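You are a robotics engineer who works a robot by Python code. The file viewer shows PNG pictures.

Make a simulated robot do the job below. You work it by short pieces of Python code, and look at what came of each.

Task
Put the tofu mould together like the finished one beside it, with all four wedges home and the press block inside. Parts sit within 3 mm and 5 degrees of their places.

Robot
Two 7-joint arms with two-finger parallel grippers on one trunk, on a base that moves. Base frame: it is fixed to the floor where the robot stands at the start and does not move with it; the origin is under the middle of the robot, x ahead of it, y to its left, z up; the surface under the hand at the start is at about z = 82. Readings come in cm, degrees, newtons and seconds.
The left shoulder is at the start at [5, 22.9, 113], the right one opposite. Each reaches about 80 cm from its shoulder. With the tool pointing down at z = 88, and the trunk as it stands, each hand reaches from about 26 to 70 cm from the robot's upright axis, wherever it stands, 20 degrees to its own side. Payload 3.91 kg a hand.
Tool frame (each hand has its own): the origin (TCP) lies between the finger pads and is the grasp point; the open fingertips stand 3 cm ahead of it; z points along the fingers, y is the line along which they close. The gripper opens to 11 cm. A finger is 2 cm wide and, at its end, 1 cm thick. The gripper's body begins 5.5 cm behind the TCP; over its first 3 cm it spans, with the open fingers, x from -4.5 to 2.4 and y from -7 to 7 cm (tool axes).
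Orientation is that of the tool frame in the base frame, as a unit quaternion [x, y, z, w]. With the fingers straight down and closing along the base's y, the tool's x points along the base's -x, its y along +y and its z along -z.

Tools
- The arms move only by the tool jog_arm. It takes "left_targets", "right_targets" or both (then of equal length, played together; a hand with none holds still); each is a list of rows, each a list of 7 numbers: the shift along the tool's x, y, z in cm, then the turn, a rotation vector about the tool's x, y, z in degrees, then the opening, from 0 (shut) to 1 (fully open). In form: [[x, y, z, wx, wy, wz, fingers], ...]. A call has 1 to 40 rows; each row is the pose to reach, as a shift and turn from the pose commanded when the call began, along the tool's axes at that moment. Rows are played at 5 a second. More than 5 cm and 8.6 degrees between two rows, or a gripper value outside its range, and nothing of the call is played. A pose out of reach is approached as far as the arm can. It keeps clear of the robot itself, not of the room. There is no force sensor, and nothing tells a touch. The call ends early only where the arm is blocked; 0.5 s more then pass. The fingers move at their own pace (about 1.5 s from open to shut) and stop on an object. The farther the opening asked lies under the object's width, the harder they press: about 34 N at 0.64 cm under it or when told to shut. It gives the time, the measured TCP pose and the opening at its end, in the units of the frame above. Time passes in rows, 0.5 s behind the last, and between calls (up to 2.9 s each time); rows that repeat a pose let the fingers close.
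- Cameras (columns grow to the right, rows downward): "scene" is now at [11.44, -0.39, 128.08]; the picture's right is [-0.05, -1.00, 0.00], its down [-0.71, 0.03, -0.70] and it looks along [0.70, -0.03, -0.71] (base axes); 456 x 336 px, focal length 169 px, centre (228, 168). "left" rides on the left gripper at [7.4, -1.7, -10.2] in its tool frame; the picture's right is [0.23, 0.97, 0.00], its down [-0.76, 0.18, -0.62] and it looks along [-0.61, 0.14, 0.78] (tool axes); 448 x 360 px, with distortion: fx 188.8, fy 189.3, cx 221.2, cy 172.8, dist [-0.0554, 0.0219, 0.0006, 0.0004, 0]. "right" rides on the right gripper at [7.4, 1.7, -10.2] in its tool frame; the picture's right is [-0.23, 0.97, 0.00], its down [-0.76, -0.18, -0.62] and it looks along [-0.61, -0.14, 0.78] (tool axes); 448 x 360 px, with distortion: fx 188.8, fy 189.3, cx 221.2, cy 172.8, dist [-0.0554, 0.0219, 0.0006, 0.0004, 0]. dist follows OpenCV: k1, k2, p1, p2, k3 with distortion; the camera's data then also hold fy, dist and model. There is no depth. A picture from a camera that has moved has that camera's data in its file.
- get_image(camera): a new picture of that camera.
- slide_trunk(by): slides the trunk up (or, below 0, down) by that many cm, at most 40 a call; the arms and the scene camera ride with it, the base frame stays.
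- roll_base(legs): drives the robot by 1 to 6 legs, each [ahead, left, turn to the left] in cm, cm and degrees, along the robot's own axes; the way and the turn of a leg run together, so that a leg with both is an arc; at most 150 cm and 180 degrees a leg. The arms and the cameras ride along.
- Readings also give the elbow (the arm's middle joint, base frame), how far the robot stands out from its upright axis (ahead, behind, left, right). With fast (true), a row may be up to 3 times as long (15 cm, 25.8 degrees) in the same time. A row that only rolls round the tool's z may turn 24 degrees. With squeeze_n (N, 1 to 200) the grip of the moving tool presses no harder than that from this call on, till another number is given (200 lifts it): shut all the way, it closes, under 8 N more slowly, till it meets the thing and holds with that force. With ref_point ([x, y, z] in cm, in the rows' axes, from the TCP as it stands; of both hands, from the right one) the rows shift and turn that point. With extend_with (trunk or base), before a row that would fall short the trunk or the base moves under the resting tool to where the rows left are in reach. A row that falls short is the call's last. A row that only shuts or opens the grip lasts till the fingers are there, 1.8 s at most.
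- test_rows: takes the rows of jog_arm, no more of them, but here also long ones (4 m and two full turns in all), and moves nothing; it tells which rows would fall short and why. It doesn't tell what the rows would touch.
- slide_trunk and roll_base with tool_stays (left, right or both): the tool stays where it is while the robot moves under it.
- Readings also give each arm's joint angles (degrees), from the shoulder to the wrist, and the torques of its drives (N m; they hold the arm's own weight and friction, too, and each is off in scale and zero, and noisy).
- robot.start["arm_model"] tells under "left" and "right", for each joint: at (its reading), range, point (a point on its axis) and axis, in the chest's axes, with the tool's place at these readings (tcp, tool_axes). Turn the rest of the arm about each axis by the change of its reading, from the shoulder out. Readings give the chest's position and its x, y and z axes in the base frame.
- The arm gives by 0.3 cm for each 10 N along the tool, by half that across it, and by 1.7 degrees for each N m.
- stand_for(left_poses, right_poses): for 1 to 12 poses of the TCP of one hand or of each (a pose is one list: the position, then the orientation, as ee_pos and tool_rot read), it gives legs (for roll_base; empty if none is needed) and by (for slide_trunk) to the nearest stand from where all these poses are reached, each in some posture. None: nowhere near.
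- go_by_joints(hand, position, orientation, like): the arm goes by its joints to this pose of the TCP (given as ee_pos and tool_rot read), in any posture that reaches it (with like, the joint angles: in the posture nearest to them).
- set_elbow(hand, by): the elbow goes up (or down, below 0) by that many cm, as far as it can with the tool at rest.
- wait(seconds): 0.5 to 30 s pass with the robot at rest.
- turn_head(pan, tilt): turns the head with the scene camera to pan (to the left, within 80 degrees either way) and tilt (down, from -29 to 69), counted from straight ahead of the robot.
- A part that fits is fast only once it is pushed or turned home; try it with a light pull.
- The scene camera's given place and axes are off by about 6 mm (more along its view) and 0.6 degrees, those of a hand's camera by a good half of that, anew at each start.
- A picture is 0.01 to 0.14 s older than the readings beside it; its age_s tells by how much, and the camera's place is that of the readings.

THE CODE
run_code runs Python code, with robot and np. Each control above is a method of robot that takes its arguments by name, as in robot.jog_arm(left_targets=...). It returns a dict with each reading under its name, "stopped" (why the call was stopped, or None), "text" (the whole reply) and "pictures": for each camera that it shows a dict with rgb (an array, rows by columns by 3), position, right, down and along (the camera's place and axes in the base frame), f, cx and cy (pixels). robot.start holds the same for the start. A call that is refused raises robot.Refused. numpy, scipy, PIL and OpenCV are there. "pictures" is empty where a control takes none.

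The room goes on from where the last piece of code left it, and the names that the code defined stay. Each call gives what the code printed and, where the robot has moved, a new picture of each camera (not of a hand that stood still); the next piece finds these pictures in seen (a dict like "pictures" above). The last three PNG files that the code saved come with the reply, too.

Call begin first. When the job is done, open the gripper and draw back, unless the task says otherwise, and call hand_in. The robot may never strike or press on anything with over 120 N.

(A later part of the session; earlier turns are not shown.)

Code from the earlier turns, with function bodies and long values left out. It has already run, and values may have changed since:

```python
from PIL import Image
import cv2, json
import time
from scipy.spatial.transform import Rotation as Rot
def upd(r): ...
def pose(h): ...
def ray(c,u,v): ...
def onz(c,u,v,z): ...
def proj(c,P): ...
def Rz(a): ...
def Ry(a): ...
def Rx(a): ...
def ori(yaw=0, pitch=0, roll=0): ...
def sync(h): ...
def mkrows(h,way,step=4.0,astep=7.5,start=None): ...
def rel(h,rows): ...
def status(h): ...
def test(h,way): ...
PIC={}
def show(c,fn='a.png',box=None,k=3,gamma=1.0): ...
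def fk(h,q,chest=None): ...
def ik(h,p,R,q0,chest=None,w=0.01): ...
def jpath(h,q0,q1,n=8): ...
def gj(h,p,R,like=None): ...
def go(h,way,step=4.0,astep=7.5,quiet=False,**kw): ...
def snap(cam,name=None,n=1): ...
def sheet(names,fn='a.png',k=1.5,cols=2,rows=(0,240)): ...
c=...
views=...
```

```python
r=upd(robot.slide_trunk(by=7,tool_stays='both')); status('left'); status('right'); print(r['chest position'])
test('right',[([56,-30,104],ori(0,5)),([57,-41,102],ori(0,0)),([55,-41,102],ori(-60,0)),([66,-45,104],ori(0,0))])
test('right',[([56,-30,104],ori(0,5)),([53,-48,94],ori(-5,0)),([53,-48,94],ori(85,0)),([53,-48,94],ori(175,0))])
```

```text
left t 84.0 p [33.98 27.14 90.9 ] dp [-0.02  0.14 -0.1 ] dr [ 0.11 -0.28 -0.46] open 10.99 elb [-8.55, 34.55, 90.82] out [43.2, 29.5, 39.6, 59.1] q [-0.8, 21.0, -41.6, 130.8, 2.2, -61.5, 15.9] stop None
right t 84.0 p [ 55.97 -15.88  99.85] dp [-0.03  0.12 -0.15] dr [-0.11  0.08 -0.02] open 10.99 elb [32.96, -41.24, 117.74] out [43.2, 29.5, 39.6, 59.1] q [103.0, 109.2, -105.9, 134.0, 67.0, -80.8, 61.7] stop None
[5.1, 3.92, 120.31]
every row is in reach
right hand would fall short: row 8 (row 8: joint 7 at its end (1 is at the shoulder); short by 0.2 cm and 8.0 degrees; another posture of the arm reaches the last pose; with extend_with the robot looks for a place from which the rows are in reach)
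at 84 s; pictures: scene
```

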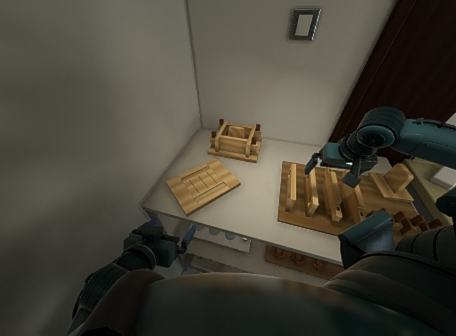

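```python
go('right',[([56,-26,104],ori(0,5))])
views=[('w1',[55,-41,102],ori(0,0)),('w2',[53,-38,102],ori(-60,5)),('w3',[55,-43,102],ori(-95,-10)),('w4',[66,-44,104],ori(-20,-5)),('w5',[64,-42,104],ori(-80,0)),('w6',[55,-42,102],ori(60,-5)),('w7',[48,-40,101],ori(-5,18))]
for n,p,R in views:
    go('right',[(p,R)],astep=7.5)
    go('right',[(p,R)],quiet=True)
    snap('right',n,2)
sheet([v[0] for v in views])
```

```text
right t 85.1 p [ 55.85 -26.   103.86] dp [-0.15  0.   -0.14] dr [0.34 0.07 0.01] open 10.99 elb [29.55, -42.1, 117.75] out [43.2, 29.5, 39.6, 60.0] q [102.7, 116.0, -92.5, 117.5, 86.6, -96.3, 36.1] stop None
right t 86.4 p [ 54.73 -41.06 102.04] dp [-0.27 -0.06  0.04] dr [0.   0.23 0.23] open 10.99 elb [25.04, -42.56, 117.01] out [43.2, 29.5, 39.6, 71.7] q [101.4, 123.9, -92.3, 96.4, 84.5, -98.0, 6.8] stop None
right t 88.8 p [ 52.9  -37.98 101.85] dp [-0.1   0.02 -0.15] dr [ 0.05  0.33 -0.33] open 10.99 elb [23.12, -42.69, 116.01] out [43.2, 29.5, 39.6, 66.0] q [103.5, 127.9, -93.1, 108.8, 79.8, -98.9, 75.1] stop None
right t 90.8 p [ 54.82 -42.94 101.93] dp [-0.18  0.06 -0.07] dr [-0.01  0.2  -0.03] open 10.99 elb [25.14, -43.01, 116.43] out [43.2, 29.5, 39.6, 74.8] q [104.0, 124.2, -92.3, 86.4, 91.7, -98.5, 93.3] stop None
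right t 93.8 p [ 65.87 -43.86 103.92] dp [-0.13  0.14 -0.08] dr [-0.03  0.13  0.29] open 10.99 elb [38.27, -38.99, 120.14] out [43.2, 29.5, 39.6, 80.5] q [98.4, 98.0, -90.5, 55.8, 85.6, -100.8, 12.5] stop None
right t 96.3 p [ 63.93 -42.11 104.12] dp [-0.07 -0.11  0.12] dr [ 0.06  0.25 -0.34] open 10.99 elb [34.31, -40.36, 119.15] out [43.2, 29.5, 39.7, 76.2] q [102.2, 106.3, -91.9, 72.8, 83.7, -98.6, 81.1] stop None
right t 100.9 p [ 54.79 -41.98 101.82] dp [-0.21  0.02 -0.18] dr [ 0.22  0.03 -0.05] open 10.99 elb [25.86, -42.69, 118.89] out [43.2, 29.5, 39.7, 73.1] q [96.2, 122.2, -91.3, 95.1, 83.4, -97.3, -52.5] stop None
right t 104.8 p [ 48.05 -40.01 100.92] dp [ 0.05 -0.01 -0.08] dr [ 0.12  0.15 -0.09] open 10.99 elb [15.32, -39.42, 132.81] out [43.1, 29.5, 39.7, 66.8] q [59.6, 146.7, -91.5, 119.9, 100.2, -44.4, 11.8] stop None
at 105 s; pictures: scene, right, a.png
```

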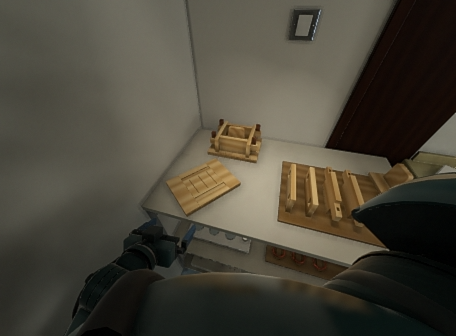

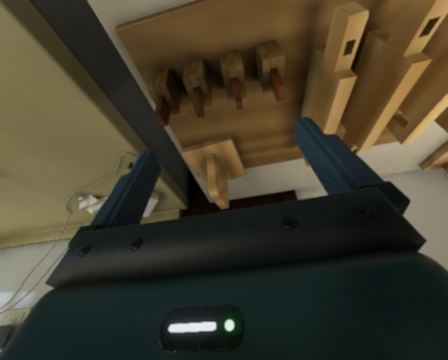

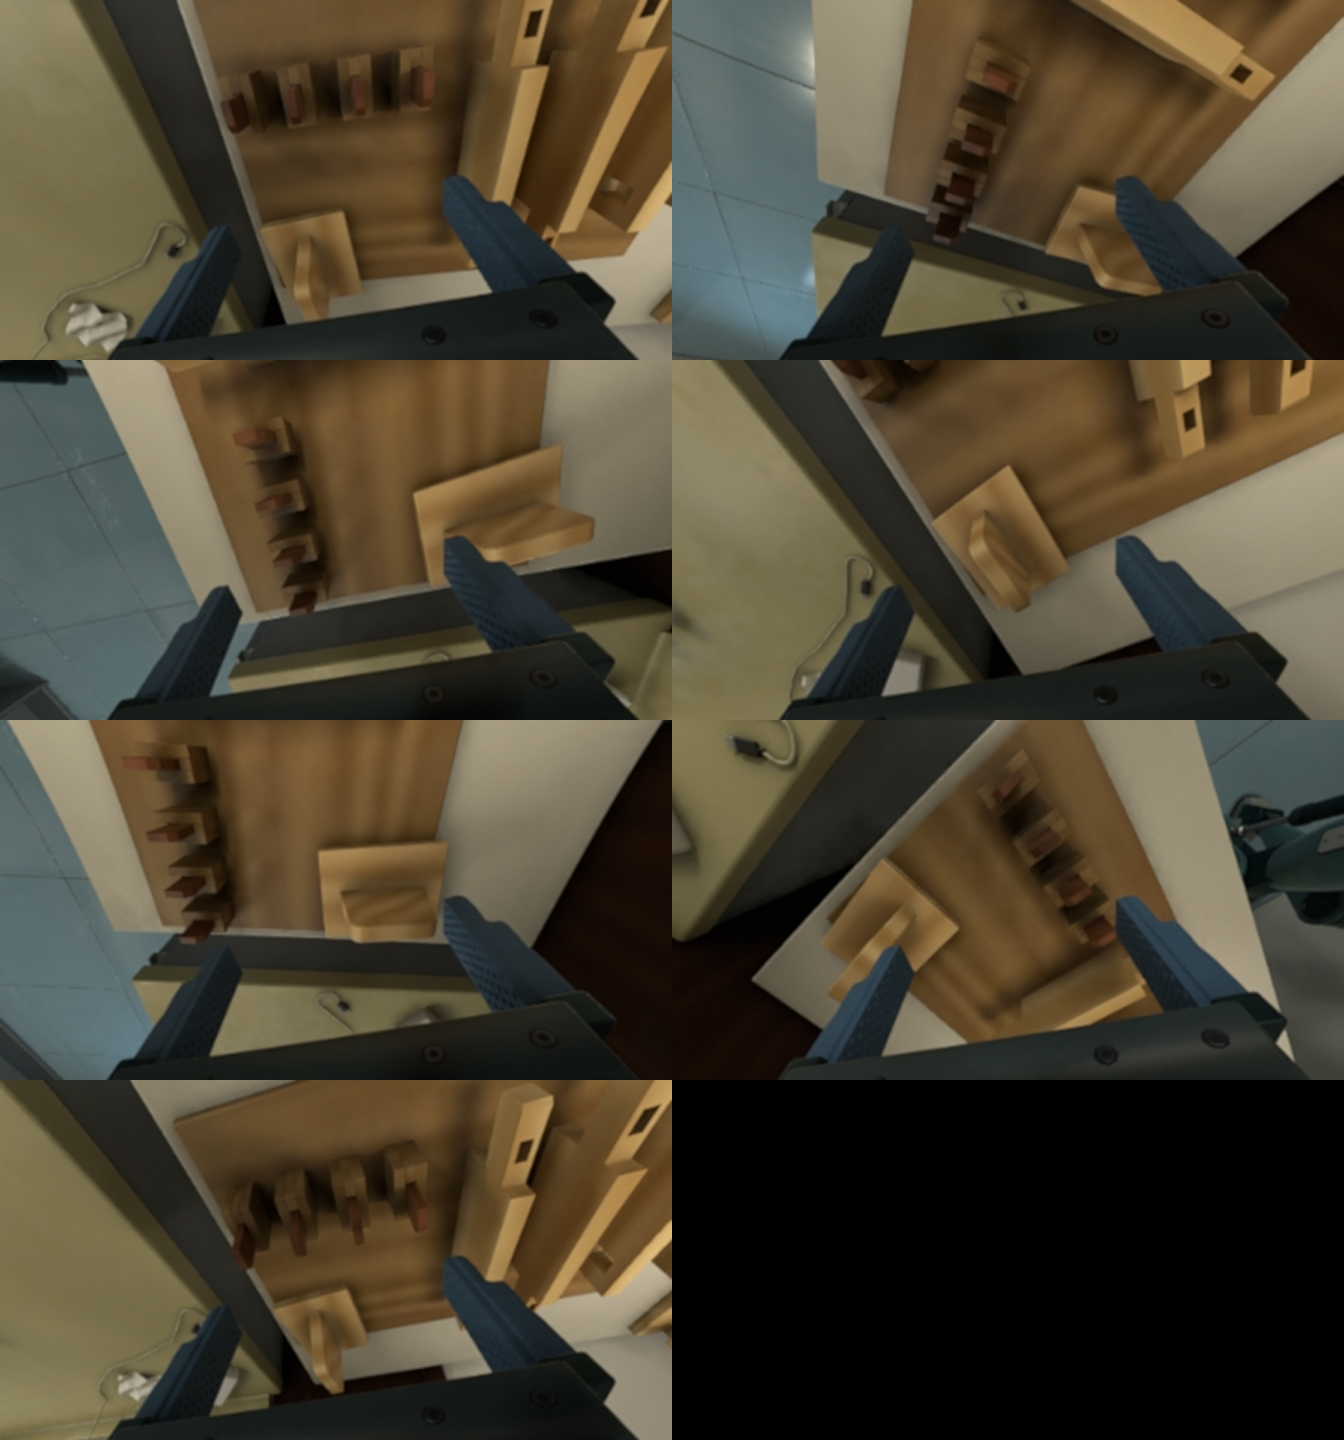

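```python
go('right',[([56,-34,104],ori(-5,0))])
src='''
import numpy as np, cv2
from scipy.spatial.transform import Rotation as Rot
from scipy.optimize import least_squares
from scipy.ndimage import map_coordinates, gaussian_filter
from PIL import Image
'''
exec(src)
def camR(c): 
    return Rot.from_matrix(np.array([c['right'],c['down'],c['along']]).T)
# nominal mounts
rs=[c for c in PIC.values() if c.get('cam')=='right']
XN={'right':(np.mean([c['meas'][1].inv().apply(c['position']-c['meas'][0]) for c in rs],0),Rot.from_quat([(c['meas'][1].inv()*camR(c)).as_quat() for c in rs]).mean())}
print(XN['right'][0],XN['right'][1].as_matrix().T.round(3))
XN['left']=(np.array([7.4,-1.7,-10.2]),Rot.from_matrix(np.array([[0.227,0.974,0],[-0.761,0.177,-0.623],[-0.607,0.141,0.782]]).T))
def tri(obs,k=1):
    A=np.zeros((3,3)); b=np.zeros(3)
    for c,u,v in obs:
        c=PIC[c] if isinstance(c,str) else c
        d=ray(c,u,v); M=np.eye(3)-np.outer(d,d); A+=M; b+=M@c['position']
    P=np.linalg.solve(A,b)
    e=[np.linalg.norm(proj(PIC[c] if isinstance(c,str) else c,P)[0]-[u,v]) for c,u,v in obs]
    return P,np.array(e)
def U(x,y,k,x0=0,y0=0): return ((x+.5)/k-.5+x0,(y+.5)/k-.5+y0)
b1=[(377,292),(1005,122),(541,604),(526,319),(850,236),(852,283),(539,357),(618,555),(861,512)]
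for p in b1: print(onz(PIC['b1'],*U(*p,3),83.8))
print(tri([('b1',*U(377,292,3)),('b2',*U(293,197,3)),('b4',*U(815-672,74,1.5)),('b5',*U(165,383-360,1.5)),('b10',*U(819-672,1264-1080,1.5))]))
print(tri([('b1',*U(1005,122,3)),('b2',*U(1153,124,3)),('b8',*U(862-672,751-720,1.5)),('b10',*U(1227-672,1187-1080,1.5))]))
show(PIC['k7'],'a.png',box=(90,40,370,230),k=5); show(PIC['k1'],'b.png',box=(0,0,280,220),k=5); show(PIC['k4'],'c.png',box=(120,0,400,220),k=5)
```

```text
right t 106.2 p [ 55.8  -33.97 104.15] dp [-0.2   0.03  0.15] dr [ 0.01  0.34 -0.27] open 10.99 elb [28.01, -39.87, 132.26] out [43.1, 29.5, 39.7, 66.3] q [45.6, 125.7, -66.6, 104.9, 110.8, -70.9, 21.0] stop None
[  7.43   1.75 -10.16] [[-0.23  0.97 -0.  ]
 [-0.76 -0.18 -0.62]
 [-0.61 -0.14  0.78]]
[60.43 10.64 83.8 ]
[42.87 27.15 83.8 ]
[73.29 24.1  83.8 ]
[58.19 16.25 83.8 ]
[48.53 25.25 83.8 ]
[49.76 26.54 83.8 ]
[59.39 17.42 83.8 ]
[67.39 25.99 83.8 ]
[57.89 35.12 83.8 ]
(array([59.85, 15.26, 93.61]), array([ 58.48,  86.78, 173.49, 179.44, 116.9 ]))
(array([42.84, 26.98, 83.98]), array([1.34, 1.86, 2.61, 2.49]))
at 106 s; pictures: scene, right, a.png, b.png, c.png
```

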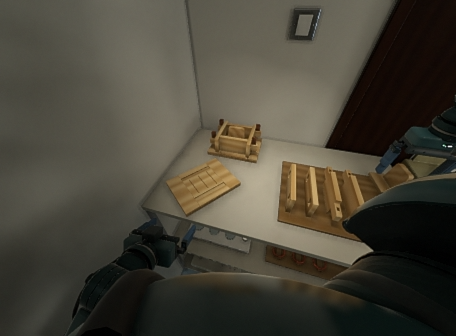

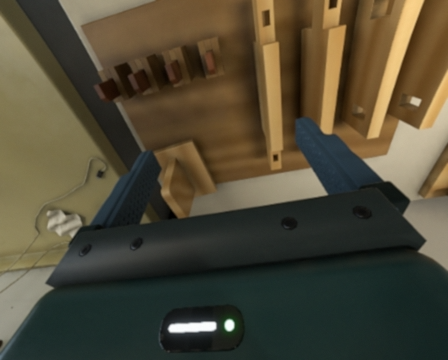

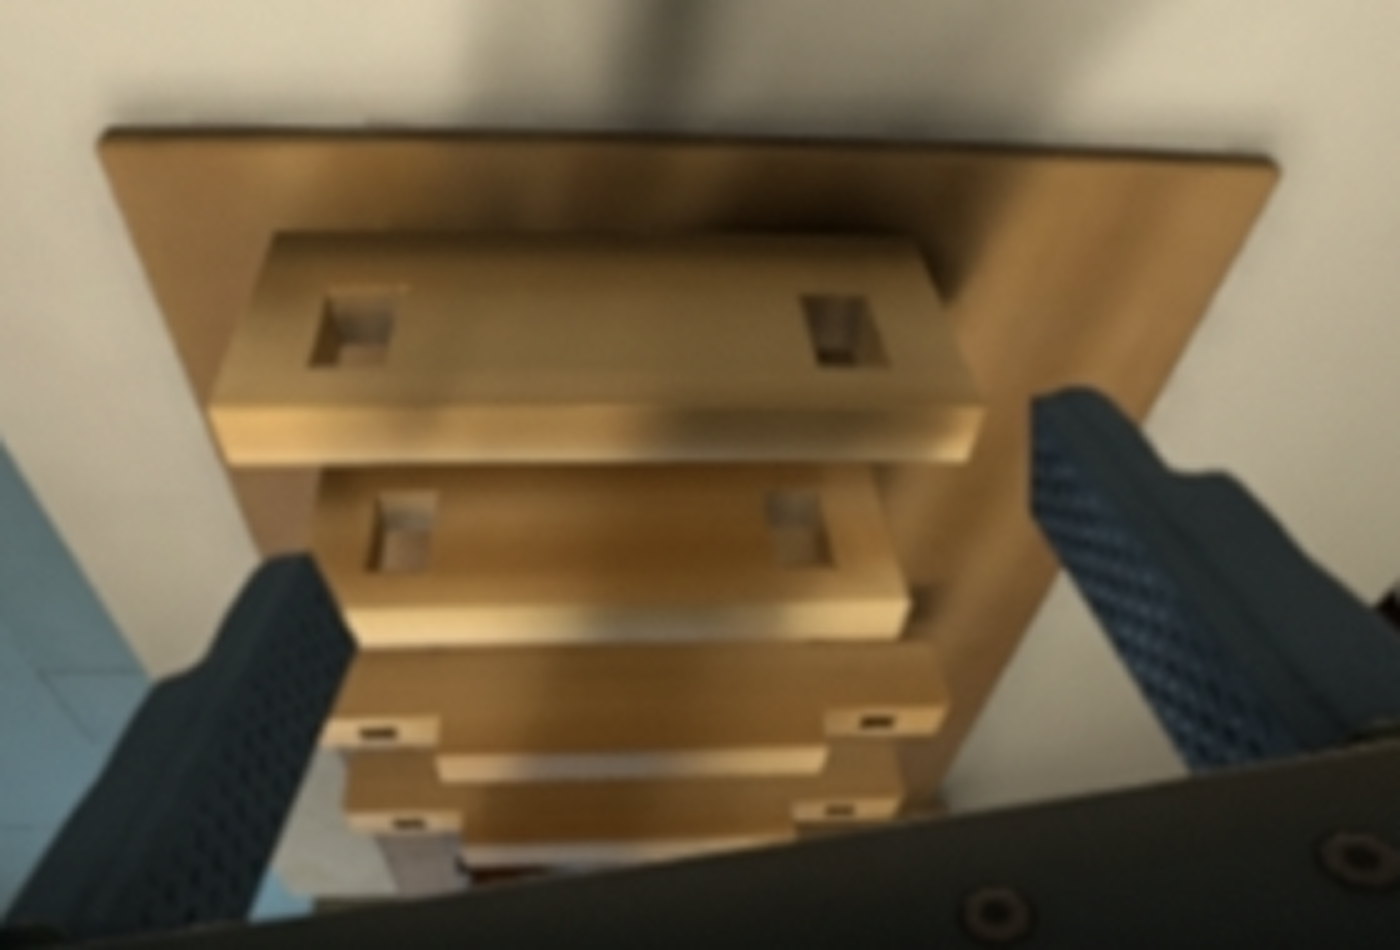

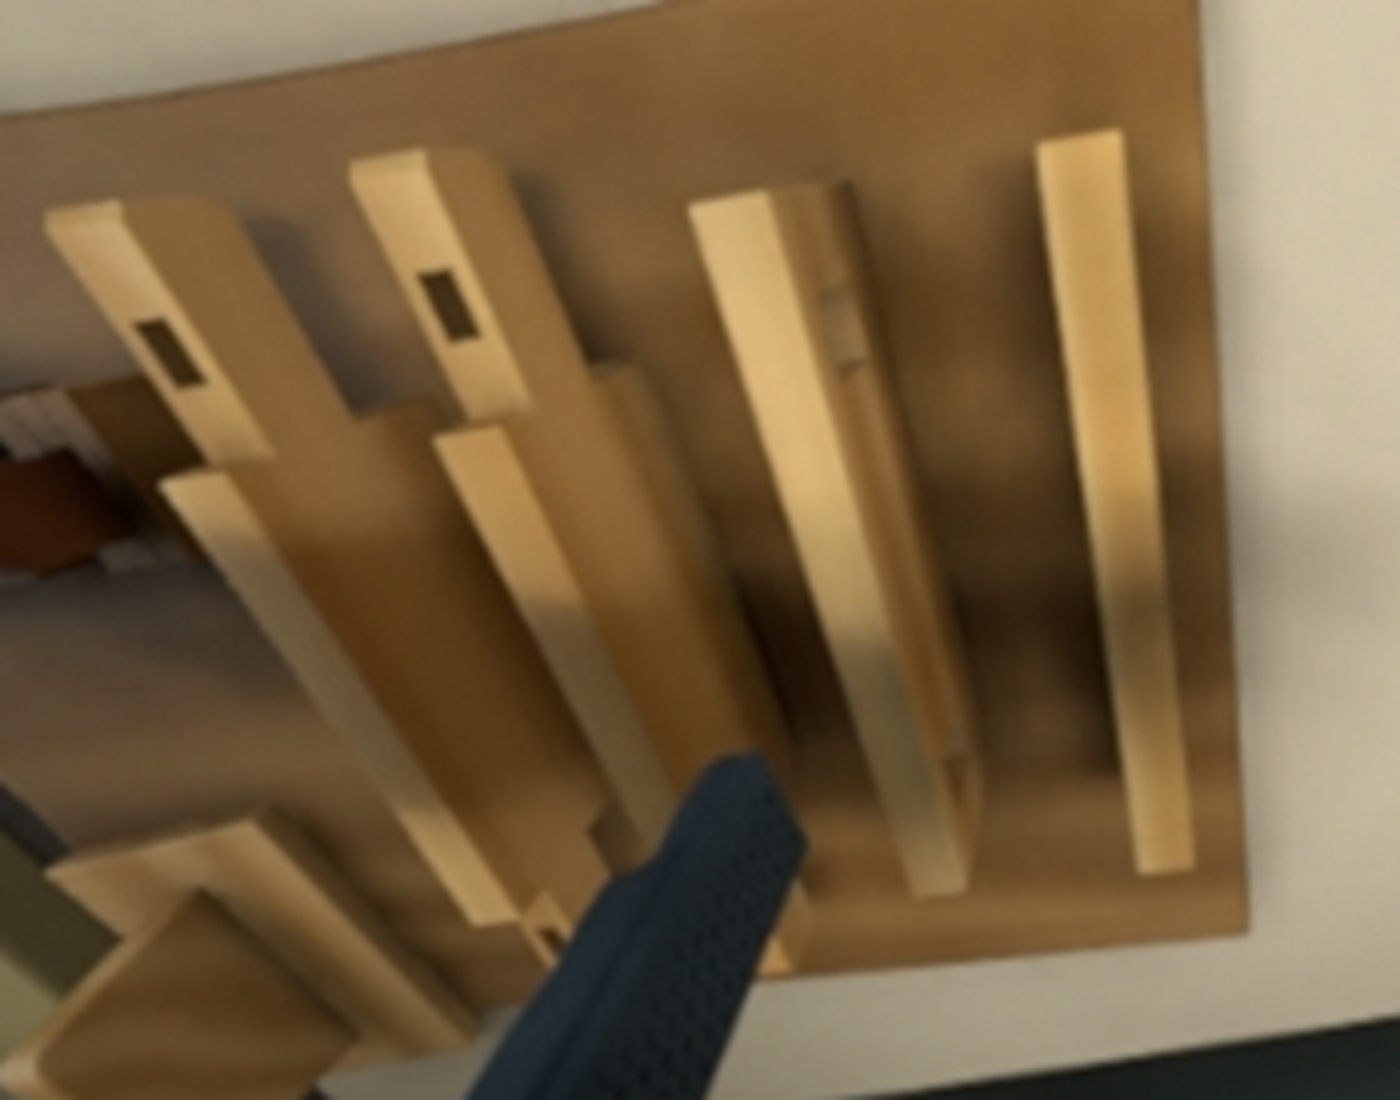

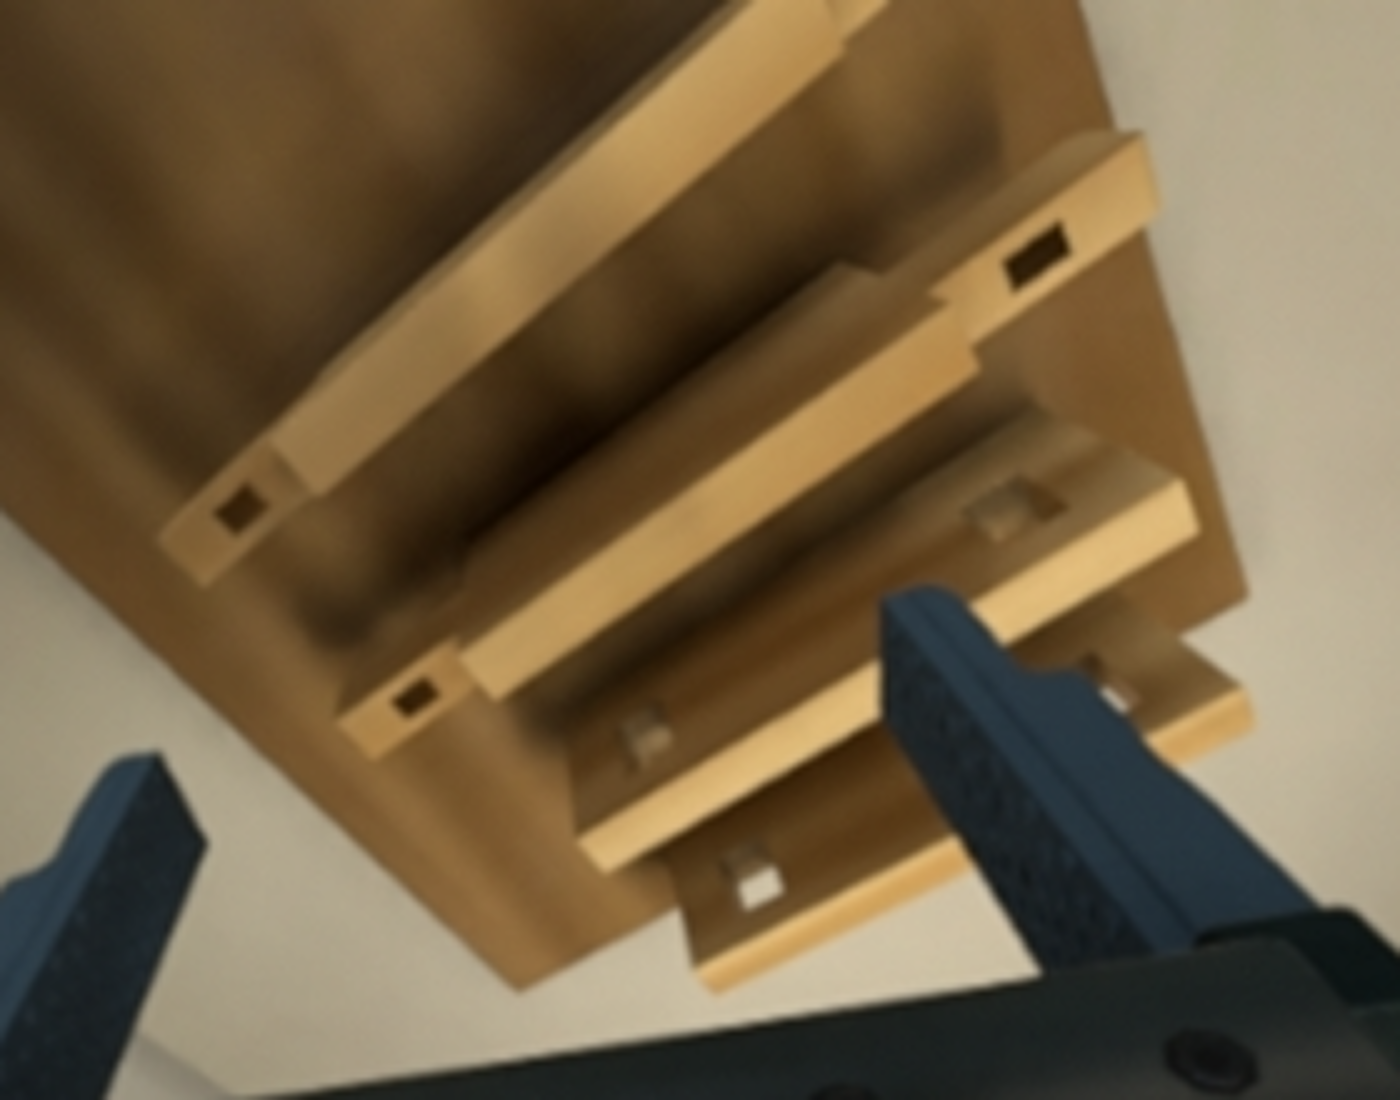

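```python
k1=lambda x,y:('k1',*U(x,y,5)); k4=lambda x,y:('k4',*U(x,y,5,120)); k7=lambda x,y:('k7',*U(x,y,5,90,40))
T={'E1n-':[k1(1037,146),k4(1243,688),k7(230,464)],'E1n+':[k1(1120,131),k4(1254,722),k7(212,407)],'E1f-':[k1(1139,874),k4(693,970),k7(967,462)],'E1f+':[k1(1194,868),k4(717,994),k7(983,407)],
'E2n-':[k1(690,206),k4(1181,481)],'E2n+':[k1(768,190),k4(1199,528)],'E2f-':[k1(920,896),k4(580,838),k7(900,638)],'E2f+':[k1(968,891),k4(607,872),k7(908,599)],
'S1n-':[k1(436,437),k4(950,305),k7(442,781)],'S1n+':[k1(500,425),k4(979,367),k7(438,757)],'S1f-':[k4(460,655),k7(822,772)],'S1f+':[k4(498,700),k7(826,746)],
'S1tn-':[k1(352,178),k4(1135,137)],'S1tn+':[k1(427,168),k4(1158,205)],'h1':[k1(418,273),k4(1060,221)],'h2':[k1(451,268),k4(1072,251)],'h3':[k1(481,337),k4(1014,292)],'h4':[k1(449,342),k4(1003,263)],
'S2n+':[k1(222,470),k4(843,45)],'S2f-':[k1(474,922),k4(277,441)],'S2f+':[k1(520,918),k4(317,495)],
'tray f+':[k1(1249,932),k4(520,992),k7(1279,172)],'trayn+':[k4(1248,594),k7(99,148)]}
TP={}
for n,o in T.items():
    TP[n],e=tri(o); print(n,TP[n],e)
def onplane(c,u,v,P,n):
    c=PIC[c] if isinstance(c,str) else c
    d=ray(c,u,v); t=(P-c['position'])@n/(d@n); return c['position']+t*d
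a=TP['E1f+']-TP['E1n+']; a/=np.linalg.norm(a); nn=np.cross([0,0,1],a); C=(TP['E1f+']+TP['E1n+'])/2
for p in [(275,232),(910,238),(326,294),(398,291),(387,366),(307,367),(800,294),(866,294),(889,366),(818,366)]:
    Q=onplane(*k7(*p),C,nn); print(round((Q-C)@a,2),round(Q[2],2))
f2=lambda x,y:('fm2',*U(x,y,4,90)); f3=lambda x,y:('fm3',*U(x,y,4,90)); f1=lambda x,y:('fm1',*U(x,y,4,90)); f4=lambda x,y:('fm4',*U(x,y,4,90)); f5=lambda x,y:('fm5',*U(x,y,4,90))
for n,o in {'base n-':[f1(360,440),f2(251,268),f4(669,178),f5(358,265)],'base n+':[f1(912,462),f2(933,294),f3(1046,124)],'base f-':[f4(279,468),f2(325,700)],'end n- out':[f2(333,388),f3(375,106),f4(760,443),f5(553,528)],'end n- in':[f2(392,390),f3(447,113),f4(776,470),f5(615,524)],'end+ n in':[f2(853,398),f3(992,203)],'end- f in':[f2(422,776),f3(421,657),f1(486,835)]}.items():
    print(n,*tri(o))
```

```text
E1n- [50.26 -7.78 90.96] [1.   1.35 0.72]
E1n+ [50.37 -6.3  90.8 ] [1.15 1.79 1.2 ]
E1f- [67.23 -9.42 91.  ] [0.55 0.69 0.95]
E1f+ [67.33 -7.86 90.95] [0.71 0.68 0.62]
E2n- [ 49.57 -14.39  91.01] [1.38 1.11]
E2n+ [ 49.65 -12.9   90.91] [1.97 1.52]
E2f- [ 66.58 -15.97  90.97] [0.37 1.45 1.28]
E2f+ [ 66.71 -14.46  90.91] [0.56 0.65 0.37]
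S1n- [ 51.98 -21.46  91.43] [0.99 1.29 0.3 ]
S1n+ [ 52.13 -19.99  91.41] [0.79 1.8  0.71]
S1f- [ 64.83 -22.71  91.45] [1.36 1.  ]
S1f+ [ 64.92 -21.14  91.4 ] [0.58 0.46]
S1tn- [ 47.51 -21.07  89.85] [1.86 1.73]
S1tn+ [ 47.64 -19.59  89.81] [2.91 2.61]
h1 [ 49.21 -20.78  89.97] [1.25 1.19]
h2 [ 49.27 -20.08  89.96] [1.63 1.52]
h3 [ 50.53 -20.22  90.01] [1.4  1.34]
h4 [ 50.46 -20.91  90.06] [1.2  1.17]
S2n+ [ 51.42 -26.47  91.36] [1.16 1.34]
S2f- [ 64.02 -29.08  91.52] [0.51 0.69]
S2f+ [ 64.3  -27.72  91.41] [0.37 0.49]
tray f+ [77.22 -6.75 83.43] [0.24 0.15 0.38]
trayn+ [46.74 -3.89 83.32] [1.12 1.31]
-8.5 83.51
8.51 83.56
-6.68 86.45
-4.95 86.34
-4.83 89.38
-6.62 89.39
5.03 86.4
6.74 86.36
6.71 89.38
5.02 89.4
base n- [74.48  5.19 84.07] [1.56 0.55 1.32 2.48]
base n+ [76.71 28.67 84.57] [0.23 0.63 0.41]
base f- [92.95  3.21 85.07] [6.73 5.5 ]
end n- out [75.5   8.94 91.69] [1.33 1.8  1.73 1.01]
end n- in [75.65 10.48 91.73] [1.44 2.1  2.12 1.79]
end+ n in [76.65 23.13 92.39] [0.89 1.06]
end- f in [92.53  8.85 91.92] [0.67 0.82 0.22]
at 106 s; pictures: none, as the robot has not moved
```

```python
fitsrc=r'''
import numpy as np, cv2
from scipy.spatial.transform import Rotation as Rot
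from scipy.ndimage import map_coordinates, gaussian_filter
from PIL import Image
def boxe(lo,hi,wb=0.0,wt=1.0,wv=1.0):
    x0,y0,z0=lo; x1,y1,z1=hi; E=[]
    cs=[(x0,y0),(x1,y0),(x1,y1),(x0,y1)]
    for i in range(4):
        a,b=cs[i],cs[(i+1)%4]
        E.append((a+(z1,),b+(z1,),wt,0)); E.append((a+(z0,),b+(z0,),wb,0)); E.append((a+(z0,),a+(z1,),wv,0))
    return E
def loop(pts,w=1.0,k=0): return [(pts[i],pts[(i+1)%len(pts)],w,k) for i in range(len(pts))]
def g_base(P):
    L,W,t,gl,gc,gw,gd=[P[k] for k in 'bL bW bT gL gC gW gD'.split()]
    E=boxe((-L,-W,-t),(L,W,0),wb=0.3)
    for s in(-1,1):
        a,b=s*gc-gw/2,s*gc+gw/2
        E+=loop([(-gl,a,0),(gl,a,0),(gl,b,0),(-gl,b,0)],0.5)
        E+=loop([(-gl,a,-gd),(gl,a,-gd),(gl,b,-gd),(-gl,b,-gd)],0.0)
        E+=[((s*gl,-gc+gw/2,0),(s*gl,gc-gw/2,0),0.5,1),((s*gl,-W,0),(s*gl,-gc-gw/2,0),0.5,1),((s*gl,W,0),(s*gl,gc+gw/2,0),0.5,1)]
    for i in(-1,0,1): E.append(((i*P['dS'],-3.5,P['dZ']),(i*P['dS'],3.5,P['dZ']),1.0,1))
    B=[((-L,-W,-t),(L,W,-gd)),((-L,-W,-gd),(-gl,W,0)),((gl,-W,-gd),(L,W,0)),((-gl,-W,-gd),(gl,-gc-gw/2,0)),((-gl,gc+gw/2,-gd),(gl,W,0)),((-gl,-gc+gw/2,-gd),(gl,gc-gw/2,0))]
    return E,B
def g_side(P):
    L,t,H,TL,z0,z1,h0,h1,hw=[P[k] for k in 'sL sT sH tL tZ0 tZ1 h0 h1 hW'.split()]; t=t/2; E=[]
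    E+=loop([(-L,-t,H),(L,-t,H),(L,t,H),(-L,t,H)])+loop([(-L,-t,0),(L,-t,0),(L,t,0),(-L,t,0)],0.0)
    ch=0.3
    for s in(-1,1):
        for y in(-t,t):
            E+=[((s*L,y,H),(s*L,y,z1),1,0),((s*L,y,0),(s*L,y,z0),1,0),((s*L,y,z1),(s*(TL-ch),y,z1),1,0),((s*L,y,z0),(s*(TL-ch),y,z0),1,0),((s*TL,y,z0+ch),(s*TL,y,z1-ch),1,0)]
        E+=[((s*TL,-t,z1-ch),(s*TL,t,z1-ch),0,0),((s*TL,-t,z0+ch),(s*TL,t,z0+ch),0,0),((s*L,-t,z1),(s*L,t,z1),0,0)]
        E+=loop([(s*h0,-hw/2,z1),(s*h1,-hw/2,z1),(s*h1,hw/2,z1),(s*h0,hw/2,z1)],1.0)
    return E,[((-L,-t,0),(L,t,H)),((-TL,-t,z0),(TL,t,z1))]
def g_end(P):
    L,t,H,mc,mw,z0,z1=[P[k] for k in 'eL eT eH mC mW mZ0 mZ1'.split()]; t=t/2
    E=boxe((-L,-t,0),(L,t,H),wb=0.2)
    for s in(-1,1):
        for y in(-t,t):
            E+=loop([(s*mc-mw/2,y,z0),(s*mc+mw/2,y,z0),(s*mc+mw/2,y,z1),(s*mc-mw/2,y,z1)],1.0)
    return E,[((-L,-t,0),(L,t,H))]
def g_tray(P):
    return boxe((-P['rL'],-P['rW'],-P['rT']),(P['rL'],P['rW'],0),wb=0.0,wt=0.5,wv=0),[((-P['rL'],-P['rW'],-P['rT']),(P['rL'],P['rW'],0))]
GEO={'base':g_base,'side':g_side,'end':g_end,'tray':g_tray}
def rz(a):
    a=np.radians(a); c,s=np.cos(a),np.sin(a); return np.array([[c,-s,0],[s,c,0],[0,0,1.]])
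def rv(v): return Rot.from_rotvec(np.radians(v)).as_matrix()
INST={}   # name -> dict(type, parent, fn(P)->(t,R))
def ipose(name,P):
    I=INST[name]; t,R=I['fn'](P)
    if I.get('parent') and I['parent']!='tool':
        tp,Rp=ipose(I['parent'],P); return tp+Rp@t,Rp@R
    return t,R
def free_inst(P,name,typ,x,y,z,yaw,parent=None,zkey=None,rx=0.,ry=0.):
    P.update({name+'.x':x,name+'.y':y,name+'.z':z,name+'.a':yaw,name+'.rx':rx,name+'.ry':ry})
    INST[name]=dict(type=typ,parent=parent,fn=lambda P:(np.array([P[name+'.x'],P[name+'.y'],P[zkey or name+'.z']]),rz(P[name+'.a'])@rv([P[name+'.rx'],P[name+'.ry'],0])))
_gc={}
def geo(typ,P,cache):
    if typ not in cache:
        E,B=GEO[typ](P)
        cache[typ]=(np.array([e[0] for e in E],float),np.array([e[1] for e in E],float),np.array([e[2] for e in E],float),np.array([e[3] for e in E]),B)
    return cache[typ]
FLIP=np.diag([-1.,1,-1])
def toolpose(V,P,d=None):
    d=V['d'] if d is None else d
    return V['tp']+d[:3], rv(d[3:])@V['tR']
def campose(V,P,d=None):
    tp,tR=toolpose(V,P,d); h=V['c']['cam']
    if h=='scene': return tp,tR
    x=np.array([P[h+'.X%d'%i] for i in range(6)])
    return tp+tR@(XN[h][0]+x[:3]), tR@rv(x[3:])@XN[h][1].as_matrix()
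def vcam(V,P):
    p,R=campose(V,P); c=dict(V['c']); c['position']=p; c['right'],c['down'],c['along']=R.T; return c
def wpose(n,V,P,cache,d=None):
    key=('p',n)
    if key not in cache: cache[key]=ipose(n,P)
    t,R=cache[key]
    if INST[n].get('parent')=='tool':
        tp,tR=toolpose(V,P,d); M=tR@FLIP
        return tp+M@t,M@R
    return t,R
def vedges(V,P,cache,d=None):
    A=[];B=[];W=[];K=[];N=[]
    for n in V['inst']:
        a,b,w,k,_=geo(INST[n]['type'],P,cache); t,R=wpose(n,V,P,cache,d)
        A.append(a@R.T+t);B.append(b@R.T+t);W.append(w);K.append(k);N+=[n]*len(w)
    return np.vstack(A),np.vstack(B),np.concatenate(W),np.concatenate(K),N
def pj(c,p,R,X):
    Y=(X-p)@R; z=np.maximum(Y[:,2],1e-3); x=Y[:,0]/z; y=Y[:,1]/z
    if 'dist' in c:
        k1,k2,p1,p2,k3=c['dist']; r2=np.minimum(x*x+y*y,4); k=1+k1*r2+k2*r2*r2
        return np.stack([c['f']*(x*k+2*p1*x*y+p2*(r2+2*x*x))+c['cx'],c['fy']*(y*k+p1*(r2+2*y*y)+2*p2*x*y)+c['cy']],1)
    return np.stack([c['f']*x+c['cx'],c['f']*y+c['cy']],1)
def visible(V,P,cache,p,X):
    ok=np.ones(len(X),bool)
    for n in V['inst']:
        t,R=wpose(n,V,P,cache); o=(p-t)@R; D=(X-p)@R; D=np.where(abs(D)<1e-9,1e-9,D)
        for lo,hi in geo(INST[n]['type'],P,cache)[4]:
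            lo=np.array(lo)+0.012; hi=np.array(hi)-0.012
            t0=(lo-o)/D; t1=(hi-o)/D
            a=np.minimum(t0,t1).max(1); b=np.maximum(t0,t1).min(1)
            ok&=~((a<b)&(a<1)&(b>0))
    return ok
def mkview(c,inst,XN_):
    V=dict(c=c,inst=list(inst),d=np.zeros(6))
    Rc=Rot.from_matrix(np.array([c['right'],c['down'],c['along']]).T)
    if c['cam']=='scene': V['tp']=np.array(c['position']); V['tR']=Rc.as_matrix(); V['sig']=np.array([.6]*3+[.6]*3)
    else:
        xp,xR=XN_[c['cam']]; pm,Rm=c['meas']
        R=Rot.from_quat([Rm.as_quat(),(Rc*xR.inv()).as_quat()]).mean(weights=[0.5,0.5])
        V['tp']=0.8*pm+0.2*(c['position']-R.apply(xp)); V['tR']=R.as_matrix(); V['sig']=np.array([.04]*3+[.07]*3)
    im=c['rgb'].astype(float); V['im']=np.stack([gaussian_filter(im[...,i],0.5) for i in range(3)])
    m=((V['im'][0]-V['im'][2])<1).astype(np.uint8)
    V['mask']=cv2.dilate(cv2.morphologyEx(m,cv2.MORPH_OPEN,np.ones((2,2))),np.ones((5,5)))>0
    return V
def samples(V,P,cache,sp=3.0):
    A,B,W,K,N=vedges(V,P,cache); p,R=campose(V,P); c=V['c']
    ei=[];ss=[]
    for i in range(len(A)):
        t=np.linspace(0,1,9); X=A[i]+t[:,None]*(B[i]-A[i])
        zc=(X-p)@R[:,2]
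        if zc.max()<2: continue
        Lpx=np.linalg.norm(B[i]-A[i])*c['f']/max(zc[zc>2].mean(),6)
        uv=pj(c,p,R,X[zc>2]); Lpx=min(Lpx,np.linalg.norm(np.diff(uv,axis=0),axis=1).sum())
        if Lpx<3: continue
        m=min(0.45,1.8/Lpx); n=int(max(1,min(80,(Lpx-3.6)/sp+1)))
        s=np.linspace(m,1-m,n) if n>1 else np.array([0.5])
        ei+= [i]*n; ss+=list(s)
    ei=np.array(ei,int); ss=np.array(ss); X=A[ei]+ss[:,None]*(B[ei]-A[ei])
    uv=pj(c,p,R,X); T=pj(c,p,R,X+1e-3*(B[ei]-A[ei]))-uv; T/=np.linalg.norm(T,axis=1)[:,None]+1e-12
    H,Wd=V['mask'].shape
    ok=((X-p)@R[:,2]>2)&(uv[:,0]>4)&(uv[:,0]<Wd-5)&(uv[:,1]>4)&(uv[:,1]<H-5)&visible(V,P,cache,p,X)
    return ei[ok],ss[ok],uv[ok],T[ok],W[ei[ok]],K[ei[ok]],[N[i] for i in ei[ok]]
def match(V,P,rad,use=None,thr=3.0):
    cache={}; ei,ss,uv,T,w,k,N=samples(V,P,cache); n=np.stack([-T[:,1],T[:,0]],1)
    D=uv[:,None]-uv[None]; dn=abs((D*n[:,None]).sum(2)); dt=abs((D*T[:,None]).sum(2))
    amb=((dn<2.3)&(dn>0.25)&(dt<2.0)&(ei[:,None]!=ei[None])&(abs(T@T.T)>0.8)).any(1)
    o=np.arange(-rad-1.5,rad+1.51,0.25)
    prof=0
    for dt_ in(-1,0,1):
        Q=uv[:,None]+o[None,:,None]*n[:,None]+dt_*T[:,None]
        prof=prof+np.stack([map_coordinates(V['im'][i],[Q[...,1],Q[...,0]],order=1,mode='nearest') for i in range(3)],-1)/3
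    g=np.zeros(prof.shape[:2]); g[:,2:-2]=np.linalg.norm(prof[:,4:]-prof[:,:-4],axis=2)
    l=np.zeros_like(g); lum=prof.sum(2); l[:,5:-5]=np.minimum(lum[:,10:],lum[:,:-10])*0.3+(lum[:,10:]+lum[:,:-10])*0.35-lum[:,5:-5]
    g=np.where(k[:,None]==1,l*0.6,g); g=gaussian_filter(g,(0,1.5))
    pk=np.zeros_like(g,bool); pk[:,1:-1]=(g[:,1:-1]>g[:,2:])&(g[:,1:-1]>=g[:,:-2]); pk&=abs(o)[None]<=rad
    sc=np.where(pk,g*np.exp(-o**2/(2*(0.8*rad)**2))[None],0); j=np.clip(sc.argmax(1),1,len(o)-2); r=np.arange(len(j))
    a,b,c_=g[r,j-1],g[r,j],g[r,j+1]; off=o[j]+0.25*np.clip(0.5*(a-c_)/(a-2*b+c_-1e-9),-1,1)
    m=uv+off[:,None]*n; H,Wd=V['mask'].shape
    mi=np.clip(m.round().astype(int),0,[Wd-1,H-1]); ui=uv.round().astype(int)
    ok=(sc.max(1)>0)&(b>thr)&~amb&(w>0)&~V['mask'][mi[:,1],mi[:,0]]&~V['mask'][ui[:,1],ui[:,0]]
    if use is not None: ok&=np.array([x in use for x in N],bool)
    V['M']=dict(ei=ei[ok],s=ss[ok],m=m[ok],n=n[ok],w=(w*np.minimum(1,b/15))[ok],N=[x for x,o_ in zip(N,ok) if o_])
def resid(V,P,cache,d=None):
    A,B,_,_,_=vedges(V,P,cache,d); M=V['M']; p,R=campose(V,P,d)
    X=A[M['ei']]+M['s'][:,None]*(B[M['ei']]-A[M['ei']])
    return ((pj(V['c'],p,R,X)-M['m'])*M['n']).sum(1)
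def fit(Vs,P,keys,rads=(4,3,2,1.5),use=None,prior=None,vfree=True,sig=0.8,thr=3.0,verbose=True):
    prior=prior or {}; P0={k:P[k] for k in keys}; nk=len(keys)
    for rad in rads:
        for V in Vs: match(V,P,rad,use,thr)
        for it in range(2):
            cache={}; r0=[resid(V,P,cache) for V in Vs]
            Js=[np.zeros((len(r),nk+6)) for r in r0]
            for j,k in enumerate(keys):
                Q=dict(P); Q[k]+=0.01; c2={}
                for V,J,r in zip(Vs,Js,r0): J[:,j]=(resid(V,Q,c2)-r)/0.01
            n=nk+6*len(Vs); H=np.zeros((n,n)); g=np.zeros(n)
            for i,(V,J,r) in enumerate(zip(Vs,Js,r0)):
                if vfree:
                    for j in range(6):
                        d=V['d'].copy(); d[j]+=0.01; J[:,nk+j]=(resid(V,P,cache,d)-r)/0.01
                w=V['M']['w']/(1+(r/(0.25*rad))**2)/sig**2
                ix=np.r_[np.arange(nk),nk+6*i+np.arange(6)]
                H[np.ix_(ix,ix)]+=J.T@(J*w[:,None]); g[ix]+=J.T@(w*r)
                iv=ix[nk:]; H[iv,iv]+=1/V['sig']**2; g[iv]+=V['d']/V['sig']**2
            for j,k in enumerate(keys):
                mu,s=prior.get(k,(P0[k],3.0 if k.endswith(('.a','.rx','.ry')) else 0.5)); H[j,j]+=1/s**2; g[j]+=(P[k]-mu)/s**2
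            dx=-np.linalg.solve(H,g)
            for j,k in enumerate(keys): P[k]+=dx[j]
            if vfree:
                for i,V in enumerate(Vs): V['d']=V['d']+dx[nk+6*i:nk+6*i+6]
    r=np.concatenate([resid(V,P,{}) for V in Vs]); sd=np.sqrt(np.diag(np.linalg.inv(H)))[:nk]
    if verbose: print('n',len(r),'med|r| %.2f'%np.median(abs(r)),' '.join('%s=%.3f(%.2f)'%(k,P[k],s) for k,s in zip(keys,sd)))
    return dict(zip(keys,sd))
def over(V,P,box=None,k=4,gamma=1.0,pts=False,flip=False):
    im=V['c']['rgb']; box=box or (0,0,im.shape[1],240)
    im=(255*(im[box[1]:box[3],box[0]:box[2]]/255.)**gamma).astype(np.uint8); im=cv2.resize(im,None,fx=k,fy=k,interpolation=cv2.INTER_CUBIC)
    ei,ss,uv,T,w,kk,N=samples(V,P,{},sp=1.5)
    for (u,v),ww in zip(uv,w):
        cv2.circle(im,(int(round(((u-box[0]+.5)*k-.5)*16)),int(round(((v-box[1]+.5)*k-.5)*16))),14,(0,60,255) if ww>0 else (0,200,200),-1,cv2.LINE_AA,4)
    if pts and 'M' in V:
        for u,v in V['M']['m']: cv2.circle(im,(int(round(((u-box[0]+.5)*k-.5)*16)),int(round(((v-box[1]+.5)*k-.5)*16))),14,(255,0,0),-1,cv2.LINE_AA,4)
    return im[::-1,::-1] if flip else im
def grid(ims,fn='a.png',cols=2):
    ims=list(ims)
    while len(ims)%cols: ims.append(ims[0]*0)
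    Image.fromarray(np.vstack([np.hstack(ims[i:i+cols]) for i in range(0,len(ims),cols)])).save(fn)
'''
exec(fitsrc)
P=dict(bL=11.9,bW=9.25,bT=1.6,gL=6.55,gC=5.85,gW=1.7,gD=0.5,dS=3.4,dZ=0.0,sL=6.5,sT=1.5,sH=7.95,tL=11.0,tZ0=3.7,tZ1=6.5,h0=8.0,h1=9.25,hW=0.72,eL=8.5,eT=1.5,eH=7.5,mC=5.85,mW=1.72,mZ0=2.9,mZ1=5.9,rL=15.3,rW=23.5,rT=0.6,bz=84.4,rz=83.45)
for h in('left','right'):
    for i in range(6): P[h+'.X%d'%i]=0.
for z in (84.0,84.4):
    q=[onz(PIC['b1'],*U(*p,3),z) for p in b1]; print(z,(q[1]+q[2])/2,np.linalg.norm(q[0]-q[1])/2,np.linalg.norm(q[0]-q[2])/2,np.degrees(np.arctan2(*(q[0]-q[1])[1::-1])))
print(tri([('b1',*U(377,292,3)),('b2',*U(293,197,3)),('b10',*U(819-672,1264-1080,1.5)),('b6',*U(879-672,419-360,1.5)),('b5',*U(449,379-360,1.5))]))
```

```text
84.0 [58.   25.55 84.  ] 11.94907865878053 9.225696091574834 -43.24343773664073
84.4 [57.83 25.4  84.4 ] 11.742615096641774 9.06628881569449 -43.24343773664073
(array([60.36, 10.59, 83.85]), array([0.69, 0.72, 1.68, 1.16, 0.91]))
at 106 s; pictures: none, as the robot has not moved
```

```python
P.update(bz=84.0,bL=11.95,bW=9.25)
free_inst(P,'B','base',58.0,25.55,0,-43.2,zkey='bz')
VB=[mkview(PIC['b%d'%i],['B'],XN) for i in range(1,11)]
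XK=['right.X%d'%i for i in range(6)]
XP={k:(0,0.35) for k in XK}
t0=time.time()
fit(VB,P,['B.x','B.y','B.a','bz','bL','bW']+XK,rads=(7,5,4),prior=XP,vfree=False)
fit(VB,P,['B.x','B.y','B.a','bz','bL','bW','bT','gL','gC','gW','dS','dZ']+XK,rads=(4,3,2,1.5),prior=XP)
print(time.time()-t0)
for V in VB: print(V['d'])
grid([over(VB[i],P,box=(70,0,400,220),k=2) for i in (0,1,2,3,4,5,7,9)])
```

```text
n 3684 med|r| 0.32 B.x=57.906(0.01) B.y=25.390(0.00) B.a=-43.473(0.12) bz=84.105(0.02) bL=12.018(0.01) bW=9.207(0.01) right.X0=-0.111(0.02) right.X1=0.028(0.03) right.X2=0.014(0.03) right.X3=0.094(0.05) right.X4=0.307(0.04) right.X5=0.309(0.11)
n 3951 med|r| 0.11 B.x=57.906(0.02) B.y=25.396(0.02) B.a=-43.356(0.20) bz=84.081(0.08) bL=12.050(0.08) bW=9.239(0.06) bT=1.905(0.03) gL=6.605(0.05) gC=5.849(0.04) gW=1.767(0.02) dS=4.029(0.03) dZ=0.026(0.02) right.X0=-0.061(0.07) right.X1=-0.040(0.05) right.X2=-0.031(0.15) right.X3=-0.013(0.06) right.X4=0.282(0.05) right.X5=0.151(0.20)
7.693558931350708
[-0.02  0.02 -0.02 -0.    0.01  0.07]
[ 0.    0.04 -0.03  0.02  0.02 -0.05]
[-0.03 -0.03  0.03  0.01  0.02  0.  ]
[-0.01 -0.01  0.03  0.02  0.01  0.01]
[ 0.02  0.01 -0.03  0.01 -0.01  0.03]
[ 0.01 -0.02 -0.01  0.01  0.02 -0.05]
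[ 0.06 -0.01 -0.02 -0.02 -0.03 -0.  ]
[-0.03 -0.03  0.04 -0.02  0.03 -0.03]
[-0.03  0.04  0.02  0.   -0.01  0.03]
[ 0.02 -0.01 -0.03 -0.04  0.02  0.01]
at 106 s; pictures: a.png
```

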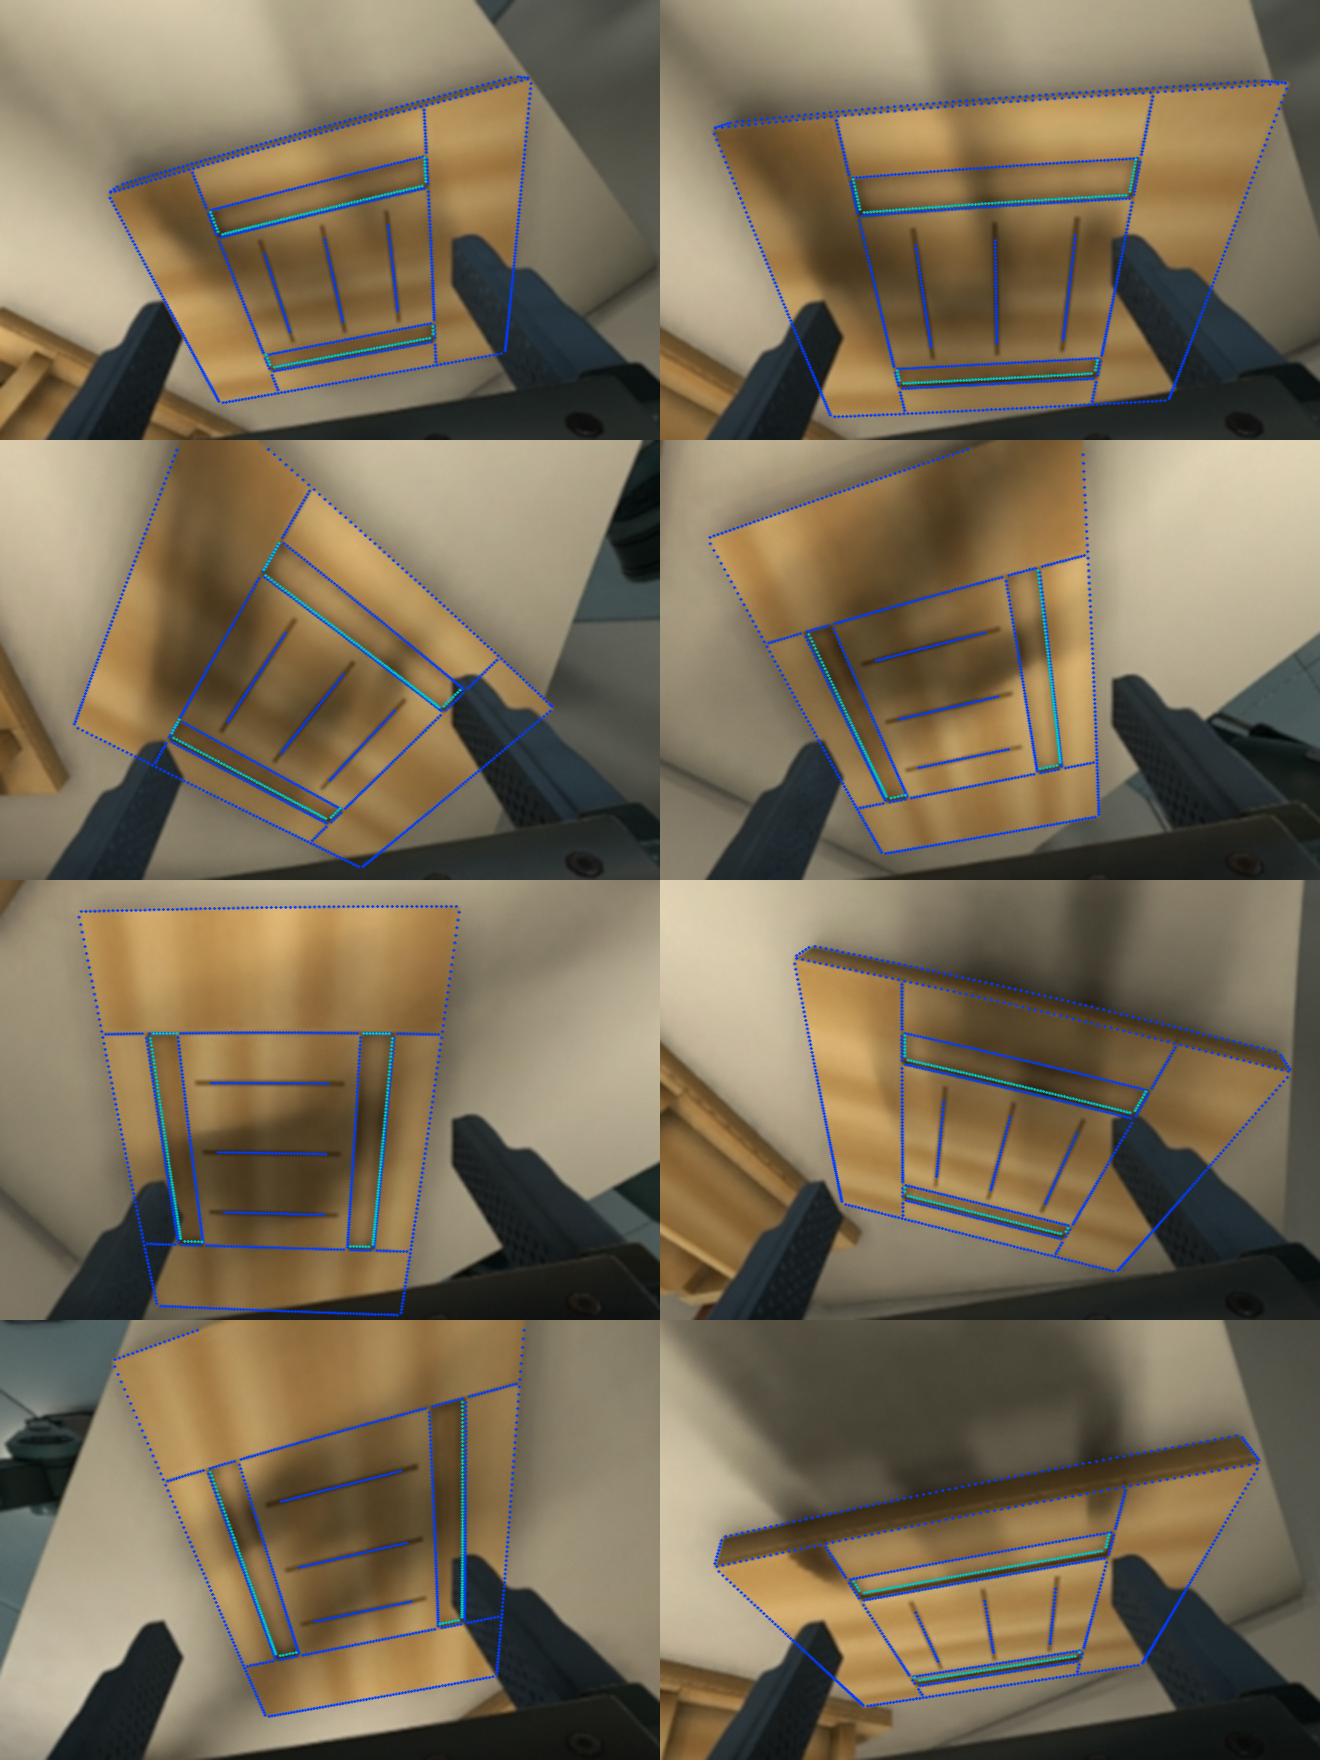

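```python
def cen(n): return (TP[n+'n-']+TP[n+'n+']+TP[n+'f-']+TP[n+'f+'])/4
for n,t in(('E1','end'),('E2','end'),('S1','side')):
    c_=cen(n); free_inst(P,n,t,c_[0],c_[1],0,-5.4,zkey='rz')
free_inst(P,'S2','side',57.75,-27.83,0,-5.5,zkey='rz')
free_inst(P,'R','tray',59.7,-28.7,0,-5.4,zkey='rz')
free_inst(P,'M','base',84.8,16.0,0,84.6,zkey='bz')
def sub(name,typ,parent,fn): INST[name]=dict(type=typ,parent=parent,fn=fn)
P.update(meX=7.27,msZ=-0.5,meZ=0.0)
for s,l in((1,'p'),(-1,'m')):
    sub('MS'+l,'side','M',lambda P,s=s:(np.array([0,s*P['gC'],P['msZ']]),np.eye(3)))
    sub('ME'+l,'end','M',lambda P,s=s:(np.array([s*P['meX'],0,P['meZ']]),rz(90)))
MI=['M','MSp','MSm','MEp','MEm']; RI=['E1','E2','S1','S2','R']
VM=[mkview(PIC['fm%d'%i],MI+['B'],XN) for i in range(1,7)]
VK=[mkview(PIC[n],RI,XN) for n in ['k%d'%i for i in range(1,9)]+['w1','w2','w4','w7']]
xya=lambda ns:[n+s for n in ns for s in('.x','.y','.a')]
fit(VM,P,xya(['M']),rads=(8,6,4,3),vfree=False,use=MI)
fit(VK,P,xya(['R'])+['rW','rL'],rads=(8,6,4,3),vfree=False,use=['R'])
fit(VK,P,xya(RI[:4])+['rz'],rads=(4,3,2),vfree=False)
grid([over(V,P,box=(70,0,400,220),k=2) for V in VM])
grid([over(V,P,box=(20,0,350,220),k=2) for V in VK[:8]],'b.png')
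```

```text
n 2713 med|r| 0.74 M.x=84.905(0.00) M.y=16.049(0.01) M.a=84.320(0.03)
n 1274 med|r| 0.44 R.x=59.797(0.01) R.y=-28.608(0.01) R.a=-5.818(0.04) rW=23.471(0.01) rL=15.348(0.01)
n 5922 med|r| 0.59 E1.x=58.910(0.01) E1.y=-7.925(0.01) E1.a=-5.647(0.06) E2.x=58.219(0.01) E2.y=-14.608(0.00) E2.a=-5.823(0.06) S1.x=58.517(0.01) S1.y=-21.506(0.00) S1.a=-5.853(0.04) S2.x=57.866(0.01) S2.y=-27.916(0.01) S2.a=-5.454(0.04) rz=83.353(0.00)
at 106 s; pictures: a.png, b.png
```

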